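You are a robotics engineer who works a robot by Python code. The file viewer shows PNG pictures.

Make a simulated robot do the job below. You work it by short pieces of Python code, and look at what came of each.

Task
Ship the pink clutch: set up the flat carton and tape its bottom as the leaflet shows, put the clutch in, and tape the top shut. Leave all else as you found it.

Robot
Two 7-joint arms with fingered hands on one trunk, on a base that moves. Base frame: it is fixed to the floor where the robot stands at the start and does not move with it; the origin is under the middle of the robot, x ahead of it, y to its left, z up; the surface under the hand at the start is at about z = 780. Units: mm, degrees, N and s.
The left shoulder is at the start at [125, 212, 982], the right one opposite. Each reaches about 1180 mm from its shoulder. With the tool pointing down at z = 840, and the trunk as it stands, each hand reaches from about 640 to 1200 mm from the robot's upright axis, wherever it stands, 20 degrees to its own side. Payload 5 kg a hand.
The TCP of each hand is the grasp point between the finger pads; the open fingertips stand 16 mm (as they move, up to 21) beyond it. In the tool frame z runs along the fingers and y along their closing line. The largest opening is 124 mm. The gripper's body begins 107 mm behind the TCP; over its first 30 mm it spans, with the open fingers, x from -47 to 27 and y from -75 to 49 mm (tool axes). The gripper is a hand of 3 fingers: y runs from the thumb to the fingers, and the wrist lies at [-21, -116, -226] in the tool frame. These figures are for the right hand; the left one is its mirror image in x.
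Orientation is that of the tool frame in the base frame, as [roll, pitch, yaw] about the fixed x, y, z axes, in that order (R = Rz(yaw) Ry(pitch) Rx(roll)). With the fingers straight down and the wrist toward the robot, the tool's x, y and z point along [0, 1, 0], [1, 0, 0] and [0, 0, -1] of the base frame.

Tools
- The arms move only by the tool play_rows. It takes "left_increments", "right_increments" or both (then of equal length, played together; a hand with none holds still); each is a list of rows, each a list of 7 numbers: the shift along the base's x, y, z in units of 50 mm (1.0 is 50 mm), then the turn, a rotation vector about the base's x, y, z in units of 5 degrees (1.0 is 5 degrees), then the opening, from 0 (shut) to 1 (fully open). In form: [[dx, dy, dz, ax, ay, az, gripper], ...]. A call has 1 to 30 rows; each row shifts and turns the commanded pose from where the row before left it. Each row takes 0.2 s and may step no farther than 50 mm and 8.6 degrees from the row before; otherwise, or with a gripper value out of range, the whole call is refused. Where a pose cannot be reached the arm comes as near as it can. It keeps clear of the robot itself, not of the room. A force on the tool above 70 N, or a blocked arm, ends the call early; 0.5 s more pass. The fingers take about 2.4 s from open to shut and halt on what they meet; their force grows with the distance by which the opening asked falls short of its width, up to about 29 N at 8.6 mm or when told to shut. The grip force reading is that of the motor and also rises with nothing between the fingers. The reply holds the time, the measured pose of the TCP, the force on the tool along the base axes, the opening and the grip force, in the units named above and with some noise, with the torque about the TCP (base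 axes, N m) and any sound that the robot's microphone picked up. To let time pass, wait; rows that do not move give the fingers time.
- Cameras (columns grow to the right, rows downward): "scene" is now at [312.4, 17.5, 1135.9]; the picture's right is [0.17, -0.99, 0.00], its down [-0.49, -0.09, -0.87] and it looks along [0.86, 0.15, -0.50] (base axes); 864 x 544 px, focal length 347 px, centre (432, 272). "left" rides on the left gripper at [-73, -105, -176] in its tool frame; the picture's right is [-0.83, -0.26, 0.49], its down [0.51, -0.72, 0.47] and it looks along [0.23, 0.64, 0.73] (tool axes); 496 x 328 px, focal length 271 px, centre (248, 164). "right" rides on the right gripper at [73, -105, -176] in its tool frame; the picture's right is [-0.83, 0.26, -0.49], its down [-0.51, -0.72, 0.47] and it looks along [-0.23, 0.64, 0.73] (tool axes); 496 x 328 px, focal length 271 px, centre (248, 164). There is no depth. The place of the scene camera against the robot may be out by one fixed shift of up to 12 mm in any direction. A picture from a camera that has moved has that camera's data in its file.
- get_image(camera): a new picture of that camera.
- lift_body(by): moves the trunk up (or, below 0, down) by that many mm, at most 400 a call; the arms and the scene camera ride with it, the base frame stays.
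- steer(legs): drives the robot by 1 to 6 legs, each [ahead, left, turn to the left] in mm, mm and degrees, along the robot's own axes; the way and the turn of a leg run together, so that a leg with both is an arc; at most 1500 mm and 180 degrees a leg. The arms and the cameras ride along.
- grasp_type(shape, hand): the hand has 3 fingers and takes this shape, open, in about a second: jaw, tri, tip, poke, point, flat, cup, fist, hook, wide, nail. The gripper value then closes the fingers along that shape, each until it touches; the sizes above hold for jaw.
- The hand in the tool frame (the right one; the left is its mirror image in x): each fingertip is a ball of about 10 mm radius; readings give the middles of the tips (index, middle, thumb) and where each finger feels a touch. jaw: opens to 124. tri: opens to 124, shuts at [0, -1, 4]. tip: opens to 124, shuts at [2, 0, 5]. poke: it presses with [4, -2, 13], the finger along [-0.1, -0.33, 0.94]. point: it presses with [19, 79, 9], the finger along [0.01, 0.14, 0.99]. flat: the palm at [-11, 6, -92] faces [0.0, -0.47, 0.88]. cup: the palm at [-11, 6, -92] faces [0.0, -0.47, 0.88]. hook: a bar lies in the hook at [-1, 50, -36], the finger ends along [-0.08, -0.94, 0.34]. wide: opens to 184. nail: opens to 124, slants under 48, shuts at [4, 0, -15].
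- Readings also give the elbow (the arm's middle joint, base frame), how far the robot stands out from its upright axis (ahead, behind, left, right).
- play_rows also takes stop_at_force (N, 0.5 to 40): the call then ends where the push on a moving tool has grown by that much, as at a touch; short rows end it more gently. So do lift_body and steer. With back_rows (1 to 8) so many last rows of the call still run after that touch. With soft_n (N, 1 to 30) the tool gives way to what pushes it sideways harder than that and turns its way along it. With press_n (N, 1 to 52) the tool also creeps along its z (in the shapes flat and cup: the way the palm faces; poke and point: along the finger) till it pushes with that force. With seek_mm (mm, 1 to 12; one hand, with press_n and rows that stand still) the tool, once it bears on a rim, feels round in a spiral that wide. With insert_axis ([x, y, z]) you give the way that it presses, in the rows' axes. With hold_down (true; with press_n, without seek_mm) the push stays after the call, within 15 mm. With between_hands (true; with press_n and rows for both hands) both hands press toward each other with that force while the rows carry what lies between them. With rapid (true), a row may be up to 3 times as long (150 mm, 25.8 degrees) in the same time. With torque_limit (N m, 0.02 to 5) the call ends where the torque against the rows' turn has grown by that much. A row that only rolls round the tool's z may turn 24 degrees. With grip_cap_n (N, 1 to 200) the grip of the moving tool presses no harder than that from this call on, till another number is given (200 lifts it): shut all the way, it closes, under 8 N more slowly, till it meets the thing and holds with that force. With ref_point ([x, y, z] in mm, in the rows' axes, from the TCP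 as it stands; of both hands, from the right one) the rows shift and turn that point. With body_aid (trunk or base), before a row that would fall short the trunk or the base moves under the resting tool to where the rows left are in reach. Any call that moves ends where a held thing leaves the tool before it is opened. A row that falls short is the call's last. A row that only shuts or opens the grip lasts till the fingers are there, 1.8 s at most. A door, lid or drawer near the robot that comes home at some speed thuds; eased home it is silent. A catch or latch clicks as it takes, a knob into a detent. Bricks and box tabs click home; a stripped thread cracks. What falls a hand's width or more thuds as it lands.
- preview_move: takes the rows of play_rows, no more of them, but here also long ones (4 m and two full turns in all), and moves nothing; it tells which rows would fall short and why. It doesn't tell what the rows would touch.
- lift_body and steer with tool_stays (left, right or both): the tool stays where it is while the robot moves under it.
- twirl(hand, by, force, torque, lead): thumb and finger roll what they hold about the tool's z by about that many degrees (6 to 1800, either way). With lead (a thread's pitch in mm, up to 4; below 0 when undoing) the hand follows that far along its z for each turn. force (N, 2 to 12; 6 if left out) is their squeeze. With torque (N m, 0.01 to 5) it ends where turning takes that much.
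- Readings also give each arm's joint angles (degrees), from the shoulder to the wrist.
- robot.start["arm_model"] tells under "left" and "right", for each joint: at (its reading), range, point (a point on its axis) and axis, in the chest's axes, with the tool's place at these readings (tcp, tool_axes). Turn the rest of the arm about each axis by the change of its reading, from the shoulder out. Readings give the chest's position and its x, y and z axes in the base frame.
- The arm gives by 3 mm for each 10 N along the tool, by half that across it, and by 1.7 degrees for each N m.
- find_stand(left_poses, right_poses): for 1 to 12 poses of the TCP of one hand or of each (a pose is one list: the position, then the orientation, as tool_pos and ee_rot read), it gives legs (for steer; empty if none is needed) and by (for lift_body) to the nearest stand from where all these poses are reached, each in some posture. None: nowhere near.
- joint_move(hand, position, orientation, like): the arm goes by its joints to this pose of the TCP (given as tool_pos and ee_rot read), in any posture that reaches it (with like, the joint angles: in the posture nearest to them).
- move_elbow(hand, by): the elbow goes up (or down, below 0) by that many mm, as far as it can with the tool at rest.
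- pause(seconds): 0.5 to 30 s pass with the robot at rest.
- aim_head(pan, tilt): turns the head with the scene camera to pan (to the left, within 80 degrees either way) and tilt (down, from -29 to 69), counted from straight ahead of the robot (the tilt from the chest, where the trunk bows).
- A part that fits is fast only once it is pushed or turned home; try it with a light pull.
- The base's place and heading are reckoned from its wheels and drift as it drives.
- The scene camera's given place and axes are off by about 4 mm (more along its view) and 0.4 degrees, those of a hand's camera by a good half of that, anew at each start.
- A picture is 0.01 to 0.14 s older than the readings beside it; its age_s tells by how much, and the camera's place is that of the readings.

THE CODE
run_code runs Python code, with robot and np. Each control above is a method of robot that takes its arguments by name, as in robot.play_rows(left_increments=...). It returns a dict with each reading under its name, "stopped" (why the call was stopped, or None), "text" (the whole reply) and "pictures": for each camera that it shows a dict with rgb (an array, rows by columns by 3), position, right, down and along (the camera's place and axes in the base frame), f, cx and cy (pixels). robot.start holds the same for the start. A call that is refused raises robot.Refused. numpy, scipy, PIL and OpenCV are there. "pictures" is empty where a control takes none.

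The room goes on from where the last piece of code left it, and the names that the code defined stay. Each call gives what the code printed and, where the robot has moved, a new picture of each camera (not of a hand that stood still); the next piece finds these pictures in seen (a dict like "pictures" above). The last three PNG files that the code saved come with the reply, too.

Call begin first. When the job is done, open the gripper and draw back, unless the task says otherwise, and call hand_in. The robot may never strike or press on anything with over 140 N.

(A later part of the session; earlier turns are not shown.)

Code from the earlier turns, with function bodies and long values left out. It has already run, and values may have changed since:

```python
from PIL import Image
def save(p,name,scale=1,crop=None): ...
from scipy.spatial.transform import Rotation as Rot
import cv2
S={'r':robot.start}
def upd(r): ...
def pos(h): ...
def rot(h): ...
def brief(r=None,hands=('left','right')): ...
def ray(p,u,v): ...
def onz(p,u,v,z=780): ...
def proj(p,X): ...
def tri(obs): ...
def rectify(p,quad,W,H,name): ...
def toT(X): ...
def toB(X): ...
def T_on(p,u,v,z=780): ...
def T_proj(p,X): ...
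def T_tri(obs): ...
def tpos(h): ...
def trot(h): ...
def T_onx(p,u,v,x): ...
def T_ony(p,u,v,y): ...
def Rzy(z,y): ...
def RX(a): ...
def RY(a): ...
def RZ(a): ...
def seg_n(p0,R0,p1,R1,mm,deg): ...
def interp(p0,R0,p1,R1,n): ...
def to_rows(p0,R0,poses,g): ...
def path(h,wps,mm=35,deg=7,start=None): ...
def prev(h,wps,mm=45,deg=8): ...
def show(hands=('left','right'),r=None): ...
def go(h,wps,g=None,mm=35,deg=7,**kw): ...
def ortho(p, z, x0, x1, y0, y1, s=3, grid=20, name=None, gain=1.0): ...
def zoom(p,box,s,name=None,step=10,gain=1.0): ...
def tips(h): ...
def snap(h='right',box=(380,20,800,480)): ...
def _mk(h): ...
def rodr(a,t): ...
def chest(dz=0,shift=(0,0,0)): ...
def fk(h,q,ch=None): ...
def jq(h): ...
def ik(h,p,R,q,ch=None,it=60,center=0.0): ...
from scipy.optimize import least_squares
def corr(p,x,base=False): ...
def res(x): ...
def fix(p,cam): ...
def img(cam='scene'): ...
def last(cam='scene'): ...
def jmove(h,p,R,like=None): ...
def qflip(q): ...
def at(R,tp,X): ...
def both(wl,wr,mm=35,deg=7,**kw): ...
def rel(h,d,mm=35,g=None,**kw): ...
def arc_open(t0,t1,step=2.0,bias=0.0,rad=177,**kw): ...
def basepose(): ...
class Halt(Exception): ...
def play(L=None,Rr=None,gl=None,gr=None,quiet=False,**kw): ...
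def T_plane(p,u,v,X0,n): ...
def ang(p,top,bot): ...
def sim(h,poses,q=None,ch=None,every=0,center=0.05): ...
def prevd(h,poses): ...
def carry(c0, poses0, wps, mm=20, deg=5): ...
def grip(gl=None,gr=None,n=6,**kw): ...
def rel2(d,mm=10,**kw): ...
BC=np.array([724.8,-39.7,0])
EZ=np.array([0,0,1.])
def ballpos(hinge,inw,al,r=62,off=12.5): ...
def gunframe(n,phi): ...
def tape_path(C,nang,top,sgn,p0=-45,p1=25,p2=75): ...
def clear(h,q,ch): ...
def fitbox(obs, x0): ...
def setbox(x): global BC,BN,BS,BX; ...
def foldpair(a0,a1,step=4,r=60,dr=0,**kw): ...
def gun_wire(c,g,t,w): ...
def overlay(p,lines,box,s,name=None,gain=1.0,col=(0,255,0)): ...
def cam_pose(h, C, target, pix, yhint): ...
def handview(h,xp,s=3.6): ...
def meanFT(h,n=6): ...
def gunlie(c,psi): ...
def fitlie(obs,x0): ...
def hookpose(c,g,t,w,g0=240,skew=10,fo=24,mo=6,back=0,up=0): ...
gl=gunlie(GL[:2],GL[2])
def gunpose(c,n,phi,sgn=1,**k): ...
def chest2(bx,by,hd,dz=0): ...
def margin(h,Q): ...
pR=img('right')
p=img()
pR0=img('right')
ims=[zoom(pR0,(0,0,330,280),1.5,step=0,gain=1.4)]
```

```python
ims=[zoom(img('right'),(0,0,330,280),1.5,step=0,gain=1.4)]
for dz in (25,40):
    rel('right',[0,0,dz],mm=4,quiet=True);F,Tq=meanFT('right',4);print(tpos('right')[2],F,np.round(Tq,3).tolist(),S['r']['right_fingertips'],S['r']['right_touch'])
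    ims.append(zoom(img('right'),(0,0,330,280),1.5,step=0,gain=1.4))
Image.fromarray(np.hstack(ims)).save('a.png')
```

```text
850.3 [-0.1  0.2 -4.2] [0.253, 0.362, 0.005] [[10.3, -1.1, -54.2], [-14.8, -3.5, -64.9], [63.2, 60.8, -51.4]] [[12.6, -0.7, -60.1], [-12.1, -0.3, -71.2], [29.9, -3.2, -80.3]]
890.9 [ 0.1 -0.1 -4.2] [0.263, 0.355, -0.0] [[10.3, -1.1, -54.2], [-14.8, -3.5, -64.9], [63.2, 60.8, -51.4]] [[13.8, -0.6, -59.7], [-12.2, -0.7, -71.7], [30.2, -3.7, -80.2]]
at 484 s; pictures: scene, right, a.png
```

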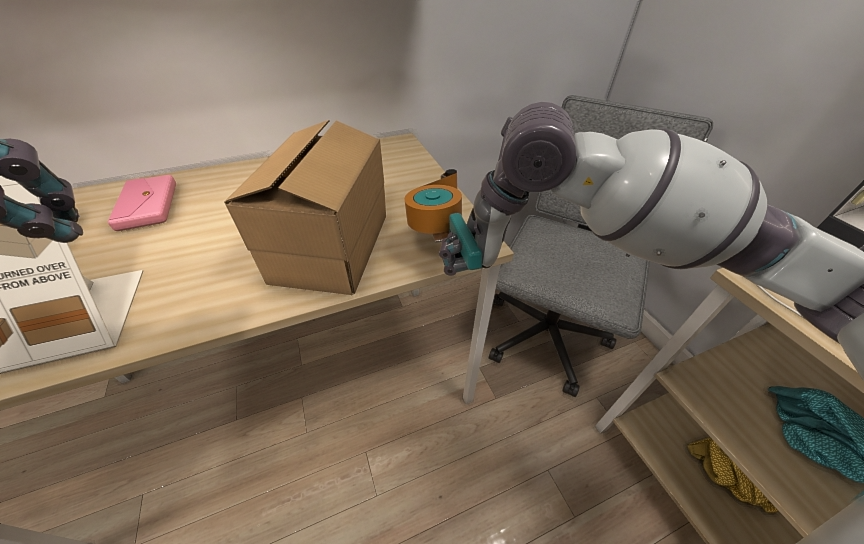

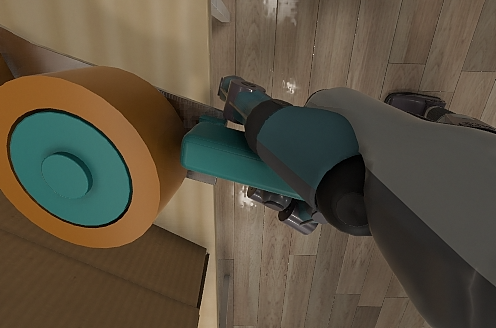

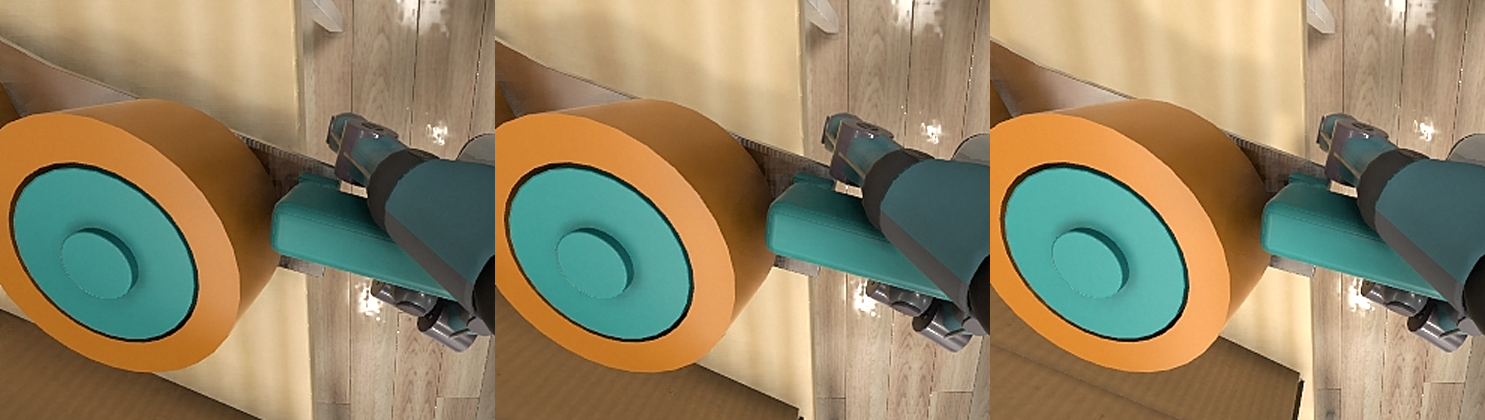

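```python
pR=img('right');p=img()
Image.fromarray(np.hstack([zoom(p,(395,160,505,285),6.4),zoom(pR,(0,10,260,260),3.2,step=20,gain=1.4)])).save('a.png')
```

```text
at 484 s; pictures: a.png
```

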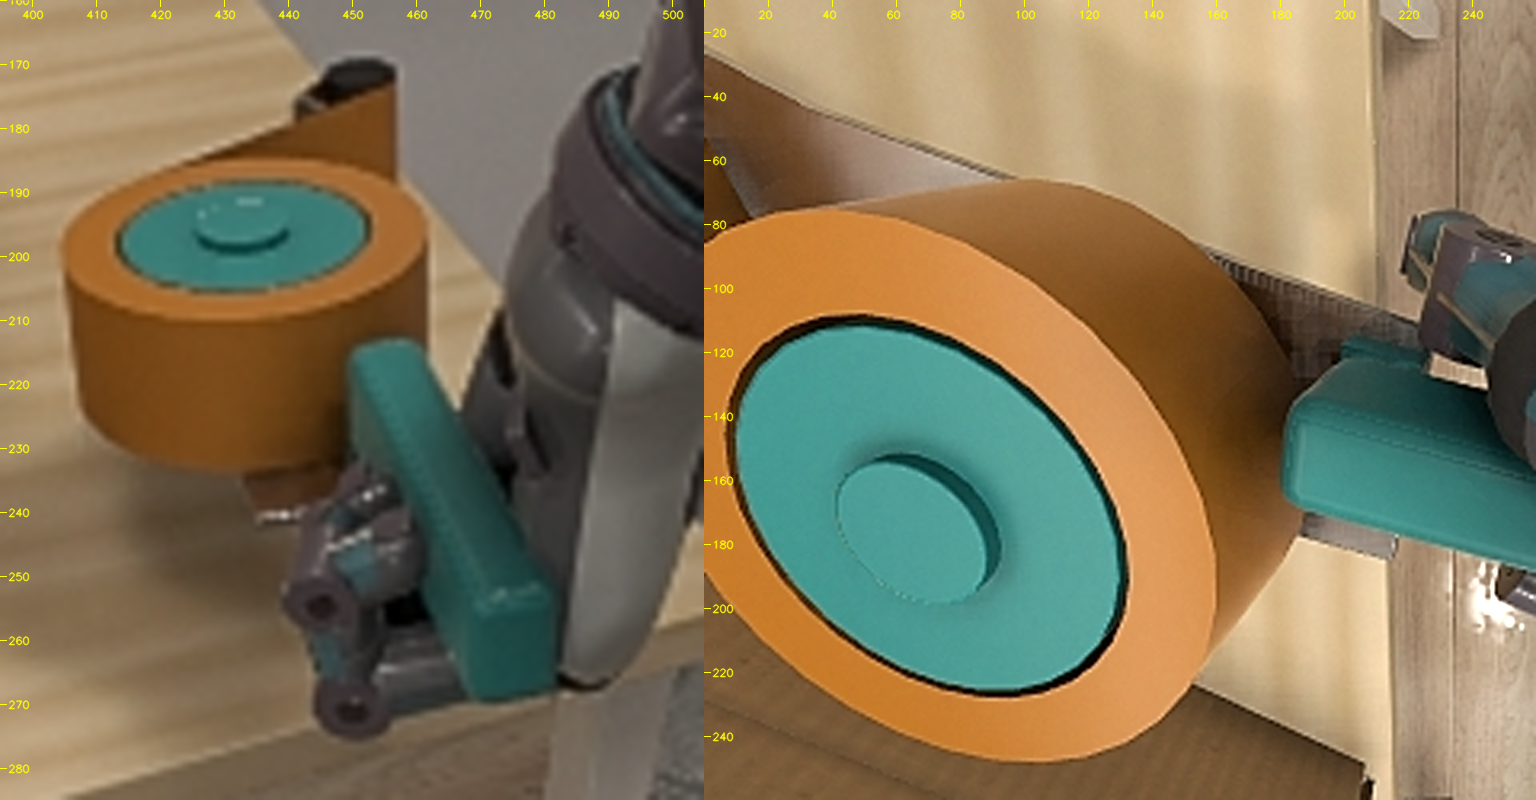

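```python
def disc_pts(p,seed=None):
    hsv=cv2.cvtColor(p['rgb'],cv2.COLOR_RGB2HSV).astype(int)
    org=((hsv[...,0]>5)&(hsv[...,0]<22)&(hsv[...,1]>140)&(hsv[...,2]>45)).astype(np.uint8)
    teal=((hsv[...,0]>72)&(hsv[...,0]<97)&(hsv[...,1]>70)&(hsv[...,2]>40)).astype(np.uint8)
    teal=cv2.morphologyEx(teal,cv2.MORPH_OPEN,np.ones((3,3),np.uint8))
    n,lab,st,cen=cv2.connectedComponentsWithStats(teal)
    c=[i for i in range(1,n) if st[i,4]>1500]; i=min(c,key=lambda i:np.hypot(*(cen[i]-(seed if seed is not None else (70,165)))))
    cs,_=cv2.findContours((lab==i).astype(np.uint8),cv2.RETR_EXTERNAL,cv2.CHAIN_APPROX_NONE);P=max(cs,key=len)[:,0].astype(float)+0.5
    P=P[(P[:,0]>2)&(P[:,1]>2)];P+= (P-P.mean(0))/np.linalg.norm(P-P.mean(0),axis=1)[:,None]*0.5
    return P[::4]
# gun frame: columns g,t,n (n=-w), origin roller centre
def gpt(Gc,GR,q): return Gc+GR.apply([q[0],q[1],-q[2]])
HUB=np.array([109.6,59.9]);RD=36.0;WD=24.5
def disc_res(p,P,Gc,GR,rd):
    c=gpt(Gc,GR,(*HUB,WD));nn=GR.apply([0,0,1]);e=[]
    for u,v in P: e.append(np.linalg.norm(T_plane(p,u,v,c,nn)-c)-rd)
    return np.array(e)
Pd=disc_pts(pR);print(len(Pd))
obs=[(p,451.3,171.8,(0,0,24)),(p,432.7,195,(*HUB,29)),(p,475,253.3,(297,31,14)),(p,455,214,(169,31,14)),(p,435,242,(183,74,-27)),(pR,216,184.5,(183,74,-27)),(pR,64.5,176.3,(*HUB,29))]
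c0,g0,t0,w0=gunlie((715,-350),-8);R0=Rot.from_matrix(np.column_stack([g0,t0,-w0]));c0=c0+[0,0,80]
def rr(x):
    Gc=x[:3];GR=Rot.from_rotvec(x[3:6])*R0
    return np.r_[np.concatenate([T_proj(pp,gpt(Gc,GR,q))-[u,v] for pp,u,v,q in obs])/1.0,disc_res(pR,Pd,Gc,GR,x[6])/0.6,(x[6]-36)/1]
so=least_squares(rr,np.r_[c0,0,0,0,36]);print(so.x[:3],np.degrees(so.x[3:6]),so.x[6],so.fun[:14].round(1),np.std(so.fun[14:]))
Gc=so.x[:3];GR=Rot.from_rotvec(so.x[3:6])*R0;RD=so.x[6]
GT_c=trot('right').inv().apply(Gc-tpos('right'));GT_R=trot('right').inv()*GR
print('roller in tool',GT_c,'g,t,n in tool',np.round(GT_R.as_matrix().T,3).tolist())
def gun_now(): return tpos('right')+trot('right').apply(GT_c),trot('right')*GT_R
def gw(): 
    c,R=gun_now();M=R.as_matrix();return gun_wire(c,M[:,0],M[:,1],-M[:,2])
Image.fromarray(np.hstack([overlay(p,gw(),(395,160,505,285),6.4),overlay(pR,gw(),(0,10,260,260),3.2,gain=1.4)])).save('a.png')
```

```text
81
[ 715.1 -364.3  886. ] [-0.9  8.7 -3.1] 36.04994107068646 [-0.8 -2.  -0.6 -2.6  0.1 -1.9 -0.2 -2.  -1.3 -2.5 -2.7  0.1 -0.   1.5] 0.36391040462471663
roller in tool [239.    8.9  -8.9] g,t,n in tool [[-0.923, 0.043, -0.383], [-0.367, -0.401, 0.839], [-0.117, 0.915, 0.386]]
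at 484 s; pictures: a.png
```

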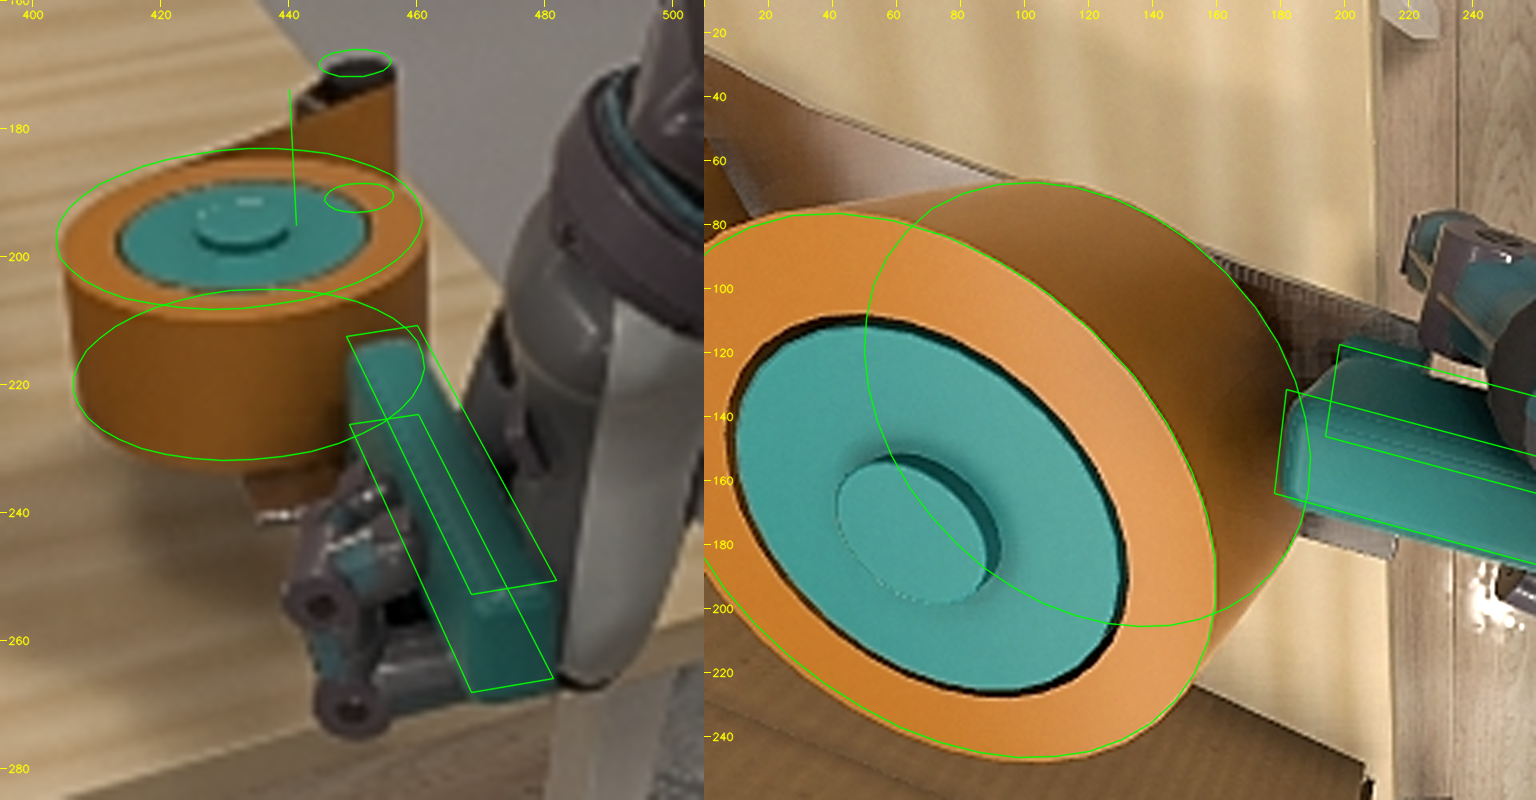

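```python
GRIPPT=(245,31,0)
def track(update=True,p=None):
    global GT_c,GT_R
    p=p or img('right');P=disc_pts(p);c0,R0=gun_now();gp=gpt(c0,R0,GRIPPT)
    def rr(x):
        Gc=c0+x[:3];GR=Rot.from_rotvec(x[3:6])*R0
        return np.r_[disc_res(p,P,Gc,GR,RD)/0.5,(gpt(Gc,GR,GRIPPT)-gp)/1.0]
    so=least_squares(rr,np.zeros(6),loss='soft_l1');x=so.x;Gc=c0+x[:3];GR=Rot.from_rotvec(x[3:6])*R0
    print('track: roller moved (g,t,n)',R0.inv().apply(x[:3]),'rot',np.degrees(R0.inv().apply(x[3:6])),'rms %.2f'%np.std(so.fun[:-3]*0.5))
    if update: GT_c=trot('right').inv().apply(Gc-tpos('right'));GT_R=trot('right').inv()*GR
    return p
def gunpose(c,n,phi,sgn=1):
    s,g,t=gunframe(n,phi);R=Rot.from_matrix(np.column_stack([g,t,n]))*GT_R.inv();return (np.array(c,float)-R.apply(GT_c),R)
track(False)
N60=RZ(60).apply([1,0,0])
tgt=gunpose([720,-340,960],N60,0)
qt,e1,e2,_=ik('right',*tgt,np.array([88,35,-29,100,50,-35,-95.]),center=0.05);print(qt,e1,e2,jq('right'))
rel('right',[0,-30,90],mm=15,quiet=True)
q0=jq('right')
for f in np.linspace(0,1,9):
    p_,R_,ax,pts=fk('right',q0*(1-f)+qt*f);c=p_+R_@GT_c;GRm=Rot.from_matrix(R_)*GT_R
    print(round(f,2),'tcp',p_.round(),'roller',c.round(),'hub',gpt(c,GRm,(*HUB,0)).round(),'wr',pts[5].round(),'elb',pts[3].round())
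```

```text
track: roller moved (g,t,n) [ 0.2 -0.2  0. ] rot [0.  0.1 0. ] rms 0.22
[ 93.6  44.4 -23.9  91.5  73.7 -58.4 -82.2] 3.1259796503196214e-06 1.1117770751607214e-06 [  75.8   61.   -40.   126.8 -101.8   82.4   -3.3]
0.0 tcp [ 520. -257.  982.] roller [ 715. -396.  977.] hub [ 620. -316.  991.] wr [ 425. -368. 1190.] elb [ 155. -670. 1013.]
0.12 tcp [ 521. -170. 1078.] roller [ 738. -256. 1024.] hub [ 630. -209. 1066.] wr [ 451. -379. 1204.] elb [ 171. -661. 1008.]
0.25 tcp [ 540. -146. 1209.] roller [ 762. -190. 1131.] hub [ 651. -171. 1185.] wr [ 475. -392. 1218.] elb [ 187. -651. 1004.]
0.38 tcp [ 588. -187. 1330.] roller [ 804. -212. 1231.] hub [ 696. -210. 1293.] wr [ 499. -404. 1230.] elb [ 203. -640. 1000.]
0.5 tcp [ 660. -272. 1398.] roller [ 858. -288. 1264.] hub [ 758. -294. 1339.] wr [ 522. -417. 1243.] elb [ 219. -628.  998.]
0.62 tcp [ 741. -358. 1397.] roller [ 896. -362. 1214.] hub [ 816. -375. 1310.] wr [ 543. -430. 1253.] elb [ 234. -616.  996.]
0.75 tcp [ 806. -411. 1337.] roller [ 888. -391. 1113.] hub [ 845. -416. 1227.] wr [ 564. -443. 1263.] elb [ 250. -604.  996.]
0.88 tcp [ 835. -412. 1251.] roller [ 825. -373. 1015.] hub [ 829. -408. 1135.] wr [ 585. -455. 1271.] elb [ 265. -591.  996.]
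1.0 tcp [ 817. -369. 1177.] roller [ 720. -340.  960.] hub [ 772. -370. 1070.] wr [ 605. -467. 1278.] elb [ 280. -577.  998.]
at 486 s; pictures: scene, right
```

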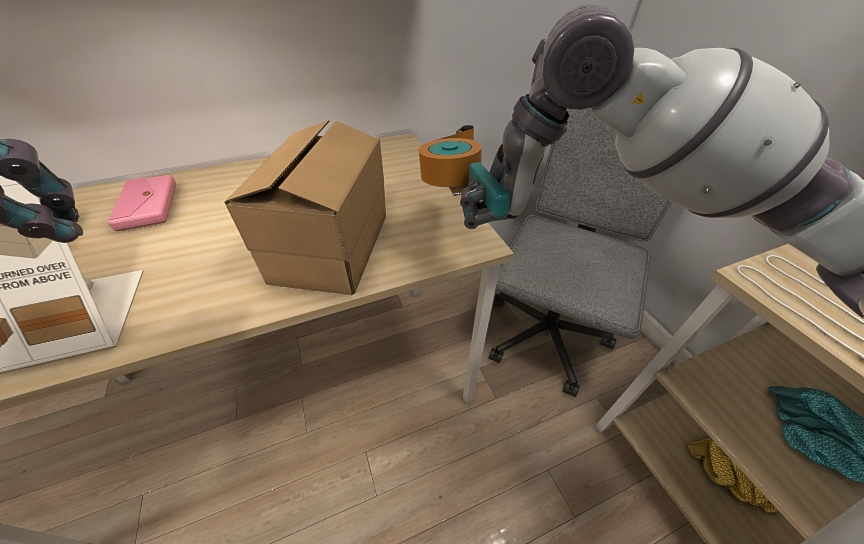

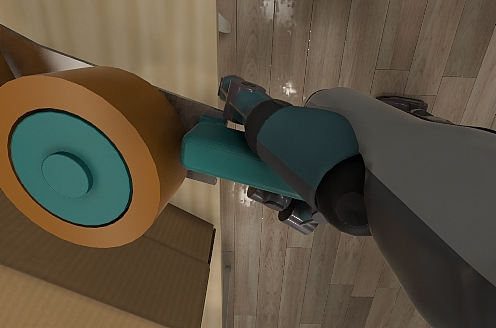

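```python
def jpath(q0,q1,n=5,h='right'):
    for f in np.linspace(0,1,n):
        p_,R_,ax,pts=fk(h,np.array(q0)*(1-f)+np.array(q1)*f);c=p_+R_@GT_c;GRm=Rot.from_matrix(R_)*GT_R
        print(round(f,2),'tcp',p_.round(),'roller',c.round(),'hub',gpt(c,GRm,(*HUB,0)).round(),'wr',pts[5].round(),'elb',pts[3].round())
q0=jq('right')
for c,na,ph in (((620,-340,900),55,0),((600,-340,900),60,10),((580,-330,900),65,15),((600,-340,900),45,0),((560,-340,900),55,15)):
    ps=path('right',[gunpose(c,RZ(na).apply([1,0,0]),ph)]);Q,w=sim('right',ps,q0);print(c,na,ph,Q[-1].round(),round(w),fk('right',Q[-1])[3][[3,5]].round().tolist())
```

```text
(620, -340, 900) 55 0 [  86.   64.  -33.  111. -111.   43.  118.] 0 [[158.0, -673.0, 1028.0], [495.0, -456.0, 1218.0]]
(600, -340, 900) 60 10 [  79.   68.  -29.  121. -113.   37.  115.] 0 [[118.0, -690.0, 1030.0], [438.0, -439.0, 1207.0]]
(580, -330, 900) 65 15 [  75.   73.  -28.  126. -112.   31.  111.] 0 [[88.0, -704.0, 1046.0], [403.0, -432.0, 1198.0]]
(600, -340, 900) 45 0 [  78.   61.  -23.  118. -127.   53.  132.] 0 [[153.0, -665.0, 994.0], [456.0, -433.0, 1218.0]]
(560, -340, 900) 55 15 [  65.   68.  -15.  132. -129.   43.  126.] 0 [[89.0, -691.0, 1001.0], [368.0, -410.0, 1198.0]]
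at 486 s; pictures: none, as the robot has not moved
```

```python
q1=np.array([66,74,-28,128,-112,8,108.]);q2=qflip(q1);q2[6]=q1[6]-180
jpath(q0,q1,6);print();jpath(q1,q2,5);print(q2)
```

```text
0.0 tcp [ 520. -257.  982.] roller [ 715. -396.  977.] hub [ 620. -316.  991.] wr [ 425. -368. 1190.] elb [ 155. -670. 1013.]
0.2 tcp [ 564. -262. 1004.] roller [ 694. -457.  953.] hub [ 634. -354.  992.] wr [ 420. -381. 1176.] elb [ 135. -679. 1014.]
0.4 tcp [ 595. -273. 1031.] roller [ 662. -469.  911.] hub [ 635. -372.  986.] wr [ 414. -394. 1163.] elb [ 116. -687. 1017.]
0.6 tcp [ 612. -283. 1061.] roller [ 637. -429.  873.] hub [ 630. -364.  979.] wr [ 408. -405. 1150.] elb [  98. -695. 1021.]
0.8 tcp [ 615. -288. 1092.] roller [ 621. -350.  861.] hub [ 623. -331.  985.] wr [ 401. -416. 1139.] elb [  81. -702. 1028.]
1.0 tcp [ 605. -285. 1126.] roller [ 600. -252.  889.] hub [ 608. -283. 1010.] wr [ 394. -426. 1129.] elb [  65. -708. 1036.]

0.0 tcp [ 605. -285. 1126.] roller [ 600. -252.  889.] hub [ 608. -283. 1010.] wr [ 394. -426. 1129.] elb [  65. -708. 1036.]
0.25 tcp [ 595. -271. 1146.] roller [ 601. -228.  910.] hub [ 604. -264. 1030.] wr [ 394. -426. 1129.] elb [  65. -708. 1036.]
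0.5 tcp [ 599. -279. 1160.] roller [ 616. -225.  928.] hub [ 613. -267. 1046.] wr [ 394. -426. 1129.] elb [  65. -708. 1036.]
0.75 tcp [ 608. -291. 1151.] roller [ 620. -241.  917.] hub [ 619. -281. 1036.] wr [ 394. -426. 1129.] elb [  65. -708. 1036.]
1.0 tcp [ 605. -285. 1126.] roller [ 600. -252.  889.] hub [ 608. -283. 1010.] wr [ 394. -426. 1129.] elb [  65. -708. 1036.]
[ 66.  74. -28. 128.  68.  -8. -72.]
at 486 s; pictures: none, as the robot has not moved
```

```python
def qposes(h,q0,q1,n):
    out=[]
    for f in np.linspace(0,1,n+1)[1:]:
        p_,R_,_,_=fk(h,np.array(q0)*(1-f)+np.array(q1)*f);out.append((p_,Rot.from_matrix(R_)))
    return out
play(Rr=qposes('right',q0,q1,30))
track()
print(gun_now()[0])
```

```text
t 492.4 stopped: None
  R [ 606.1 -284.6 1127.4] z [0.99, 0.11, 0.04] y [-0.11, 0.99, 0.09] F [-0.1  0.4 -3.7] T [0.02, -0.0, 0.0] gap 2.9 gf 28.8 hook J [52, 50, -2, 128, -102, 33, 85] elb [  93. -622.  869.]
   > right_touch: [[12.9, -0.8, -61.0], [-12.6, -1.2, -70.9], [29.8, -4.0, -81.0]]
track: roller moved (g,t,n) [-0.4 -1.1 -4.7] rot [-0.4 -0.6  0.4] rms 0.26
[ 601.2 -258.6  888.2]
at 492 s; pictures: scene, right
```

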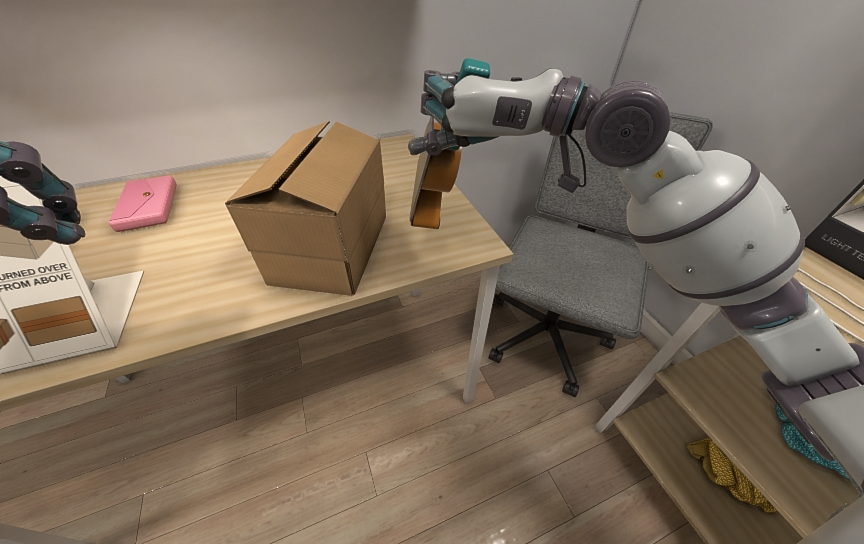

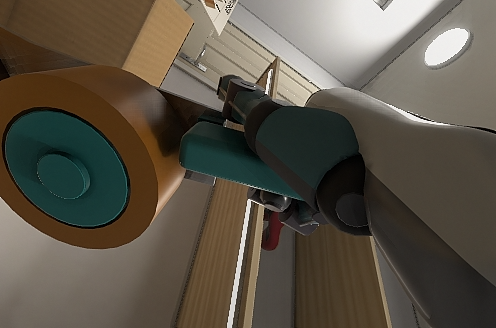

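```python
upd(robot.move_elbow(hand='right',by=165)); show(['right'])
q=jq('right'); q2=qflip(q); print(q2)
if abs(q[5])<14:
    jpath(q,q2,3); jmove('right',tpos('right'),trot('right'),q2); track()
```

```text
t 494.1 stopped: None
  R [ 605.7 -284.7 1127.4] z [0.99, 0.11, 0.03] y [-0.11, 0.99, 0.09] F [-0.3  0.2 -3.9] T [-0.01, -0.02, 0.0] gap 2.9 gf 29.5 hook J [65, 73, -27, 128, -110, 9, 105] elb [  64. -706. 1032.]
   > right_touch: [[13.1, -1.8, -61.2], [-12.2, -1.5, -70.7], [30.2, -4.4, -81.6]]
[ 65.2  73.3 -27.  127.7  70.1  -8.8 -74.9]
0.0 tcp [ 606. -284. 1126.] roller [ 599. -257.  887.] hub [ 608. -287. 1008.] wr [ 394. -425. 1129.] elb [  64. -704. 1032.]
0.5 tcp [ 600. -279. 1164.] roller [ 618. -228.  929.] hub [ 614. -270. 1047.] wr [ 394. -425. 1129.] elb [  64. -704. 1032.]
1.0 tcp [ 606. -284. 1126.] roller [ 599. -257.  887.] hub [ 608. -287. 1008.] wr [ 394. -425. 1129.] elb [  64. -704. 1032.]
t 500.5 stopped: None
  R [ 606.  -286.2 1127.8] z [0.99, 0.1, 0.03] y [-0.11, 0.99, 0.09] F [-0.1 -1.  -4.7] T [-0.01, -0.02, 0.02] gap 2.4 gf 28.8 hook J [67, 74, -29, 128, 66, -8, -70] elb [  65. -709. 1044.]
   > right_touch: [[12.4, -1.3, -60.6], [-12.5, -2.1, -71.8], [28.3, -5.0, -82.0]]
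track: roller moved (g,t,n) [-1.8  2.9 -0.1] rot [-0.4 -0.  -0.6] rms 0.22
at 501 s; pictures: scene
```

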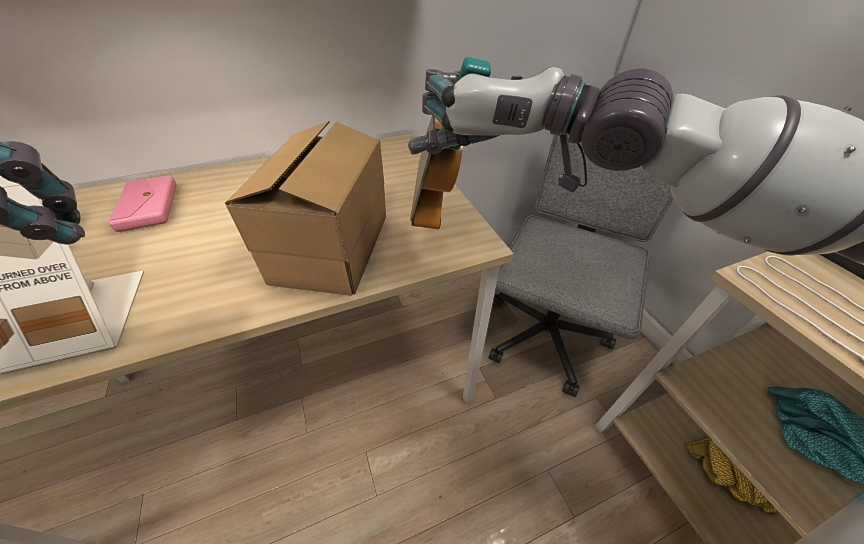

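```python
upd(robot.aim_head(pan=-3,tilt=36))
go('left',[([520,330,1120],None)],quiet=True)
p=img(); zoom(p,(350,150,550,350),5,'a.png',10)
def bpt(u,z,nn=0): return BC+BS*u+BN*nn+EZ*z
def gpath(keys,mm=12,deg=3.5):
    out=[]
    for a,b in zip(keys[:-1],keys[1:]):
        a=np.array(a,float);b=np.array(b,float);n=max(1,int(np.ceil(np.linalg.norm((a-b)[:3])/mm)),int(np.ceil(abs(a[3]-b[3])/deg)))
        for f in np.linspace(0,1,n+1)[1:]:
            u,z,nn,ph=a*(1-f)+b*f;out.append(gunpose(bpt(u,z,nn),BN,ph))
    return out
```

```text
at 504 s; pictures: scene, left, a.png
```

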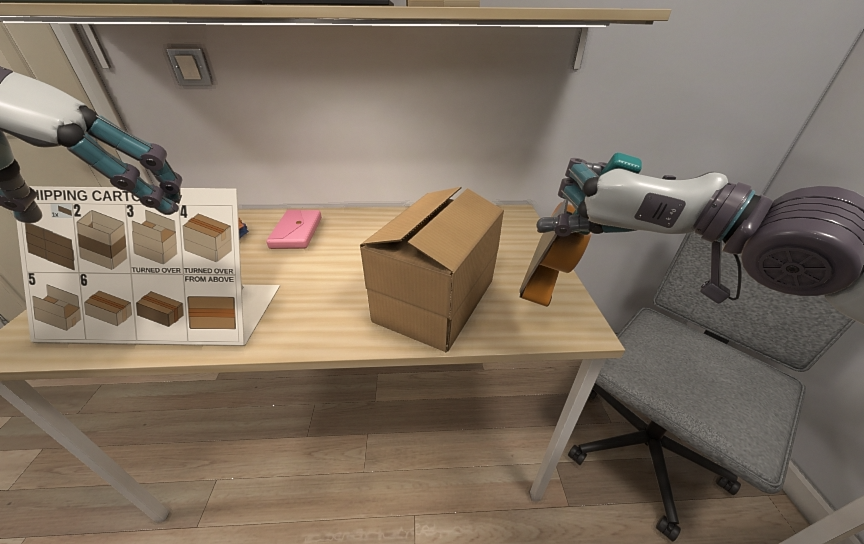

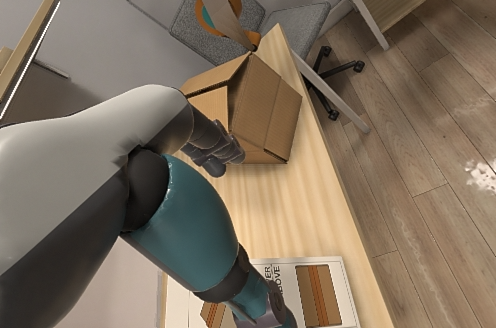

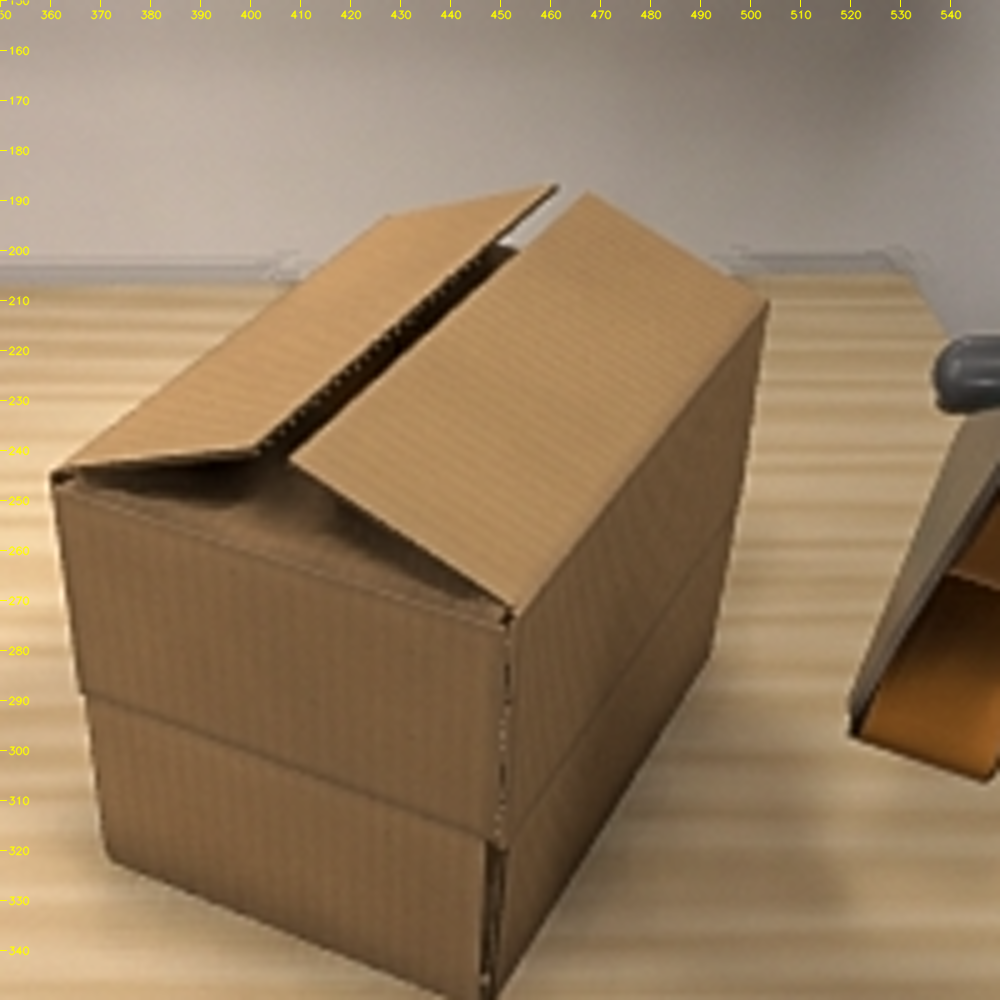

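```python
setbox(fitbox([(p,360,244.3,(131,91,973)),(p,453.5,272.5,(129,-91,973)),(p,503.5,210,(-131,-91,973)),(p,371,322,(132,85,783)),(p,365.5,288.5,(132,90,872)),(p,450,319,(132,-91,871)),(p,491.7,281,(-126,-91,779.5))],BX))
c,R=gun_now();print('roller now u,z,n',(c-BC)@BS,c[2],(c-BC)@BN)
app=path('right',[gunpose(bpt(0,915,-230),BN,0),gunpose(bpt(-185,915,-190),BN,-25),gunpose(bpt(-180,915,0),BN,-30)],mm=20,deg=5)
stroke=gpath([(-180,915,0,-30),(-146,915,0,-30),(-146,972,0,-30),(-132,984,0,20),(132,984,0,25),(146,972,0,60),(146,912,0,65)],mm=30,deg=8)
Q,w=sim('right',app,every=6);Q2,w=sim('right',stroke,Q[-1],every=4);print(min(clear('right',q,chest()) for q in np.r_[Q,Q2]))
```

```text
box [722.3 -87.3  60. ] res [-0.4  0.5 -1.  -0.2 -0.3 -1.8  1.4  0.4  0.4  0.5 -0.5  0.4  0.9 -0.2]
roller now u,z,n 17.192777728348695 888.8762357533807 -208.3363665839305
0 [ 70.  72. -30. 126.  67. -14. -68.] err 0 0 elb [  80. -701. 1039.] wr [ 407. -424. 1148.]
6 [ 90.  59. -36. 110.  74. -45. -65.] err 0 0 elb [ 195. -650. 1030.] wr [ 515. -422. 1233.]
12 [ 97.  49. -38.  85.  86. -52. -79.] err 0 0 elb [ 266. -597. 1028.] wr [ 642. -475. 1229.]
18 [108.  35. -37.  50.  92. -62. -95.] err 0 0 elb [ 356. -507. 1071.] wr [ 772. -531. 1220.]
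24 [ 120.   18.  -35.   17.   90.  -63. -107.] err 0 0 elb [ 419. -381. 1155.] wr [ 851. -463. 1213.]
29 [ 119.   12.  -37.   17.   89.  -59. -102.] err 48 1 elb [ 431. -330. 1148.] wr [ 870. -364. 1195.]
0 [ 120.   12.  -37.   17.   89.  -59. -101.] err 30 1 elb [ 431. -330. 1150.] wr [ 869. -364. 1200.]
4 [119.  17. -40.  34.  85. -57. -92.] err 0 0 elb [ 422. -369. 1145.] wr [ 844. -349. 1280.]
8 [109.  31. -47.  79.  63. -45. -73.] err 0 0 elb [ 376. -473. 1073.] wr [ 700. -266. 1294.]
12 [103.  34. -47. 103.  39. -47. -60.] err 0 0 elb [ 353. -496. 1033.] wr [ 576. -195. 1269.]
16 [101.  32. -48. 118.  27. -60. -50.] err 0 0 elb [ 356. -479. 1012.] wr [ 465. -130. 1263.]
20 [101.  27. -54. 132.  13. -72. -46.] err 0 0 elb [ 372. -442. 1001.] wr [ 351.  -65. 1233.]
24 [ 94.  24. -73. 139. -22. -72. -56.] err 0 0 elb [ 359. -413.  943.] wr [ 259.  -12. 1101.]
26 [ 87.  25. -79. 137. -37. -66. -56.] err 0 0 elb [ 320. -425.  889.] wr [ 250.   -7. 1015.]
(np.float64(-17.71181637584403), 'shelf')
at 504 s; pictures: none, as the robot has not moved
```

```python
go('right',[gunpose(bpt(-70,900,-215),BN,0)],mm=20,deg=5); track()
play(Rr=gpath([(-70,900,-215,0),(-70,900,-215,65)],deg=4)); upd(robot.pause(seconds=2)); pR=track()
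p=img(); pL=img('left')
c=T_proj(p,gun_now()[0]).astype(int)
overlay(p,gw(),(c[0]-110,c[1]-90,c[0]+60,c[1]+40),6,'a.png')
```

```text
t 506.0 stopped: None
  R [ 772.8 -332.7 1117.8] z [0.92, -0.06, -0.38] y [0.09, 0.99, 0.06] F [ 0.3 -0.1 -4.3] T [-0.04, -0.19, -0.01] gap 2.4 gf 28.9 hook J [94, 57, -41, 102, 77, -42, -72] elb [ 214. -637. 1026.]
   > right_touch: [[11.9, -3.3, -62.3], [-11.9, -1.9, -72.1], [29.0, -5.1, -82.5]]
track: roller moved (g,t,n) [ 0.4 -0.8  1.3] rot [-0.1  0.   0.1] rms 0.21
t 510.7 stopped: None
  R [ 552.6 -208.6 1079.2] z [0.81, -0.0, 0.59] y [0.26, 0.9, -0.35] F [-0.3 -0.2 -3.4] T [0.23, 0.18, 0.0] gap 2.1 gf 28.8 hook J [46, 52, -23, 138, -12, -20, -67] elb [  59. -619.  850.]
   > right_touch: [[11.7, -2.7, -61.8], [-12.1, -1.8, -71.2], [28.6, -5.4, -82.2]]
track: roller moved (g,t,n) [-1.2  3.8 -1.3] rot [ 0.4 -0.1 -0.8] rms 0.23
at 513 s; pictures: scene, right, a.png
```

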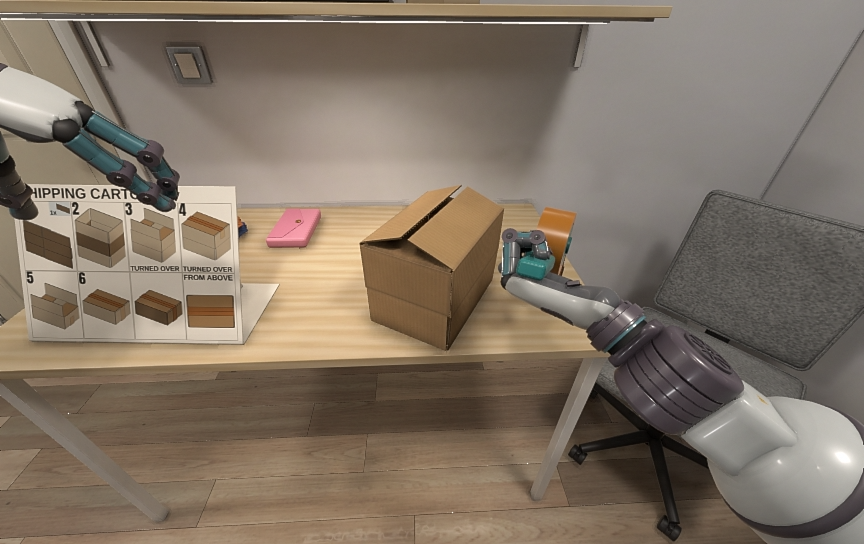

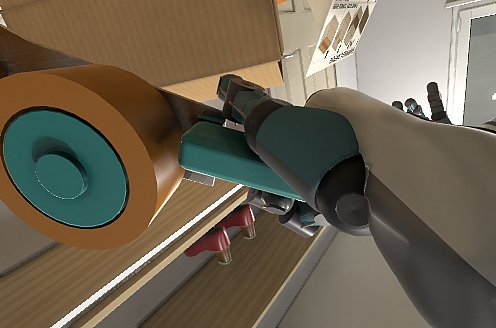

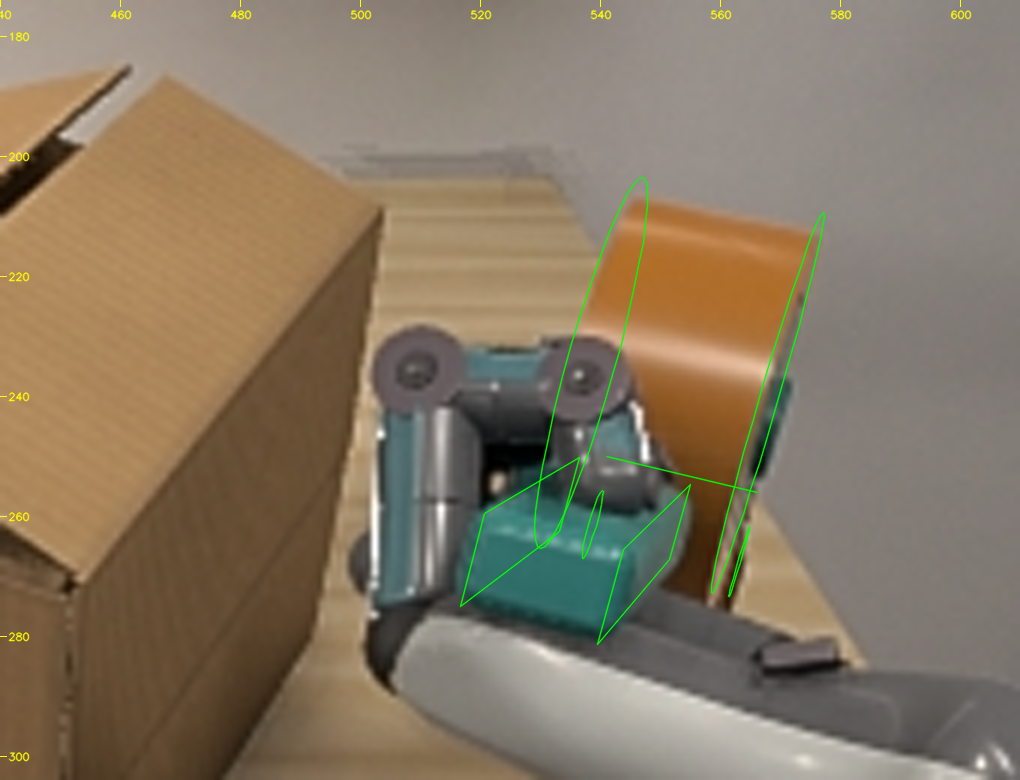

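```python
play(Rr=gpath([(-70,900,-215,65),(-70,900,-215,0)],deg=4),quiet=True)
app=gpath([(-70,900,-215,0),(-178,905,-190,-8),(-178,905,0,-12)],mm=15)
Q,w=sim('right',app,every=5);print(min(clear('right',q,chest()) for q in Q))
prevd('right',app)
```

```text
0 [ 96.  56. -42.  98.  79. -42. -73.] err 0 0 elb [ 227. -633. 1034.] wr [ 581. -442. 1221.]
5 [101.  47. -41.  80.  87. -48. -86.] err 0 0 elb [ 285. -585. 1038.] wr [ 671. -476. 1225.]
10 [105.  38. -41.  67.  86. -50. -90.] err 0 0 elb [ 335. -531. 1047.] wr [ 734. -455. 1226.]
15 [108.  30. -42.  59.  83. -50. -90.] err 0 0 elb [ 374. -473. 1059.] wr [ 778. -396. 1225.]
20 [112.  21. -42.  47.  82. -49. -92.] err 0 0 elb [ 408. -404. 1082.] wr [ 822. -337. 1225.]
(np.float64(36.14766973646584), 'shelf')
right ['every row is in reach']
at 516 s; pictures: scene, right
```

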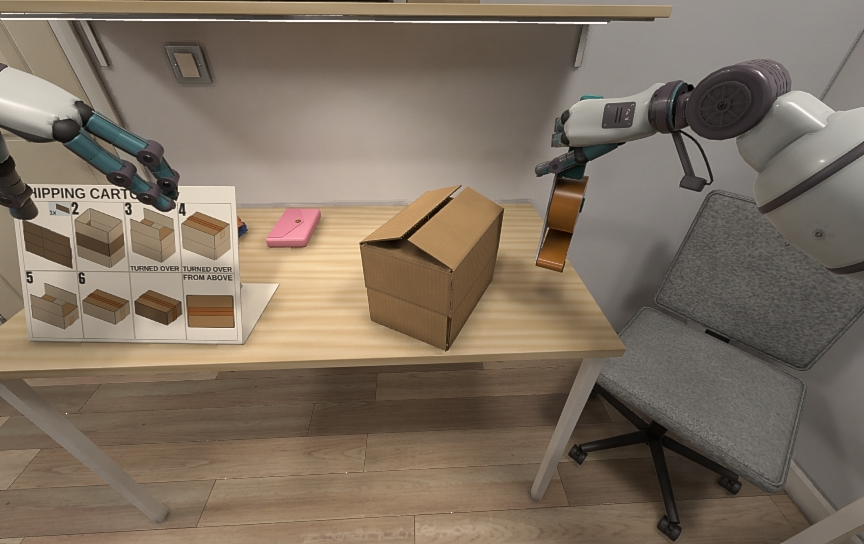

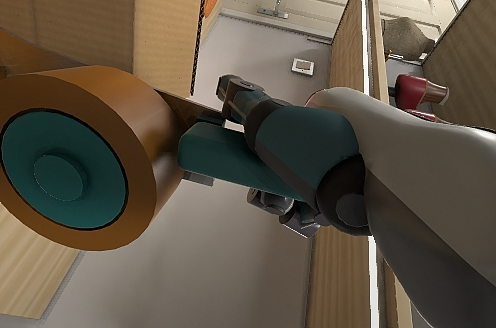

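```python
RH=Rzy([0,0,-1],-BN)
go('left',[(bpt(88,1075,40),RH),(bpt(88,1040,0),RH)],g=0.4,mm=25,deg=6); print(S['r']['left_fingertips'])
track(); p=img(); pL=img('left')
c=T_proj(p,gun_now()[0]).astype(int);c2=T_proj(pL,gun_now()[0]).astype(int);print(c2)
overlay(p,gw(),(c[0]-40,c[1]-100,c[0]+50,c[1]+20),7,'a.png')
```

```text
t 520.6 stopped: None
  L [ 647.7  -43.5 1040.4] z [-0.0, -0.0, -1.0] y [-0.5, -0.87, 0.0] F [-0.3 -0.3 -0.3] T [-0.05, 0.02, -0.02] gap 49.6 gf 0.1 jaw J [124, 24, -75, 72, 121, -91, -67] elb [ 410.  335. 1156.]
   > right_touch: [[12.3, -4.2, -61.4], [-12.6, -4.2, -72.9], [29.0, -6.1, -82.0]]
[[-8.9, 34.2, 4.8], [15.7, 34.1, 4.9], [0.0, -35.6, 2.3]]
track: roller moved (g,t,n) [ 2.  -2.8 -0.4] rot [-0.6  0.1  0.6] rms 0.20
[182 181]
at 521 s; pictures: scene, left, a.png
```

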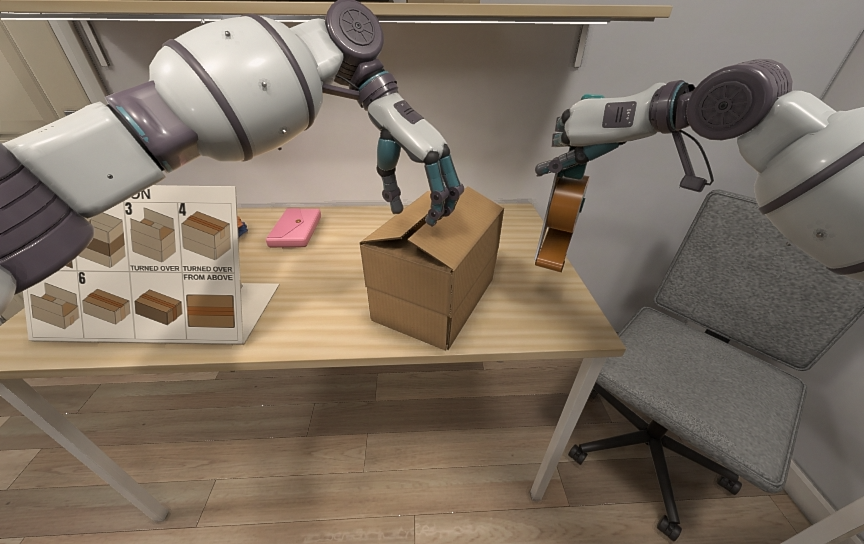

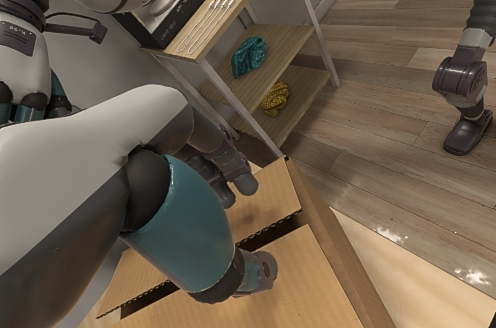

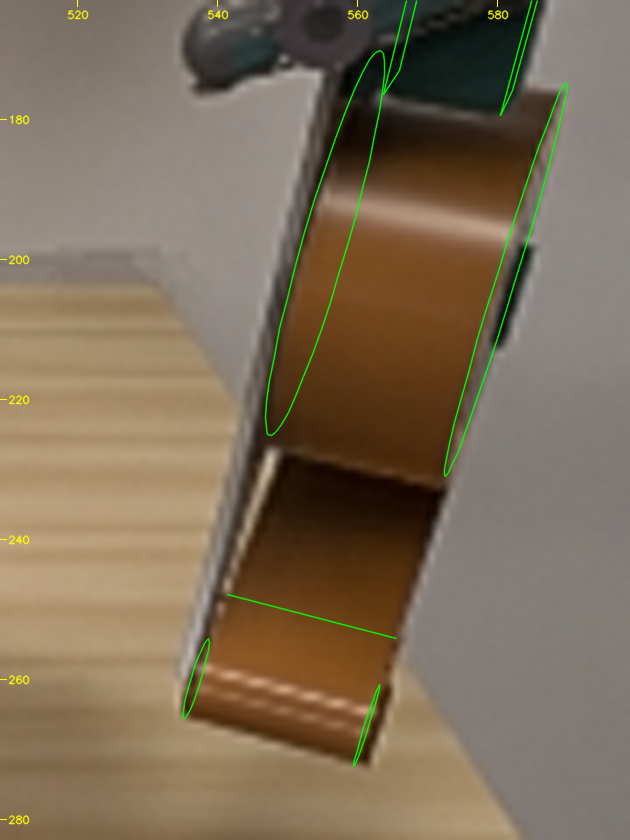

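```python
def mf(h,t=0.6):
    r=upd(robot.pause(seconds=t)); return toT(r[h+'_mean force'])
def inbox(F): return np.array([F@BS,F@BN,F[2]])
rel('left',[0,0,-42],mm=4,quiet=True); print(tpos('left'),inbox(mf('left')),S['r'].get('left_touch'))
for i in range(6):
    rel('left',[0,0,-3],mm=1.5,quiet=True); F=inbox(mf('left')); print(tpos('left'),F,S['r'].get('left_touch'))
    if F[2]>14: break
p=img(); zoom(p,(340,160,540,360),5,'a.png',10)
```

```text
[648.1 -46.2 999.9] [ 0.4 -0.2  4.7] [[-13.1, 36.1, 15.9], [10.0, 32.1, 15.4], [-4.8, -40.8, 15.5]]
[648.8 -46.2 996.9] [ 0.8 -0.   5.3] [[-14.2, 36.0, 16.2], [10.1, 31.7, 15.8], [-5.5, -40.7, 16.1]]
[647.4 -44.9 994.5] [ 0.9 -0.1  5.8] [[-13.4, 35.8, 16.0], [9.6, 31.8, 15.9], [-5.3, -39.2, 17.0]]
[647.  -45.3 992.6] [0.5 0.3 6.8] [[-13.4, 36.7, 16.0], None, [-4.8, -39.7, 16.7]]
[647.1 -46.2 989.9] [-1.9  0.4  8.4] [[-13.0, 36.3, 16.2], None, [-4.7, -39.7, 16.2]]
[647.5 -45.7 989.5] [-0.4  0.1 10.2] [[-12.3, 36.1, 16.0], None, [-5.6, -40.9, 16.5]]
[648.  -45.1 989.5] [-0.6  0.6 17.7] [[-14.5, 36.8, 15.9], None, [-5.1, -39.6, 16.3]]
at 532 s; pictures: scene, left, a.png
```

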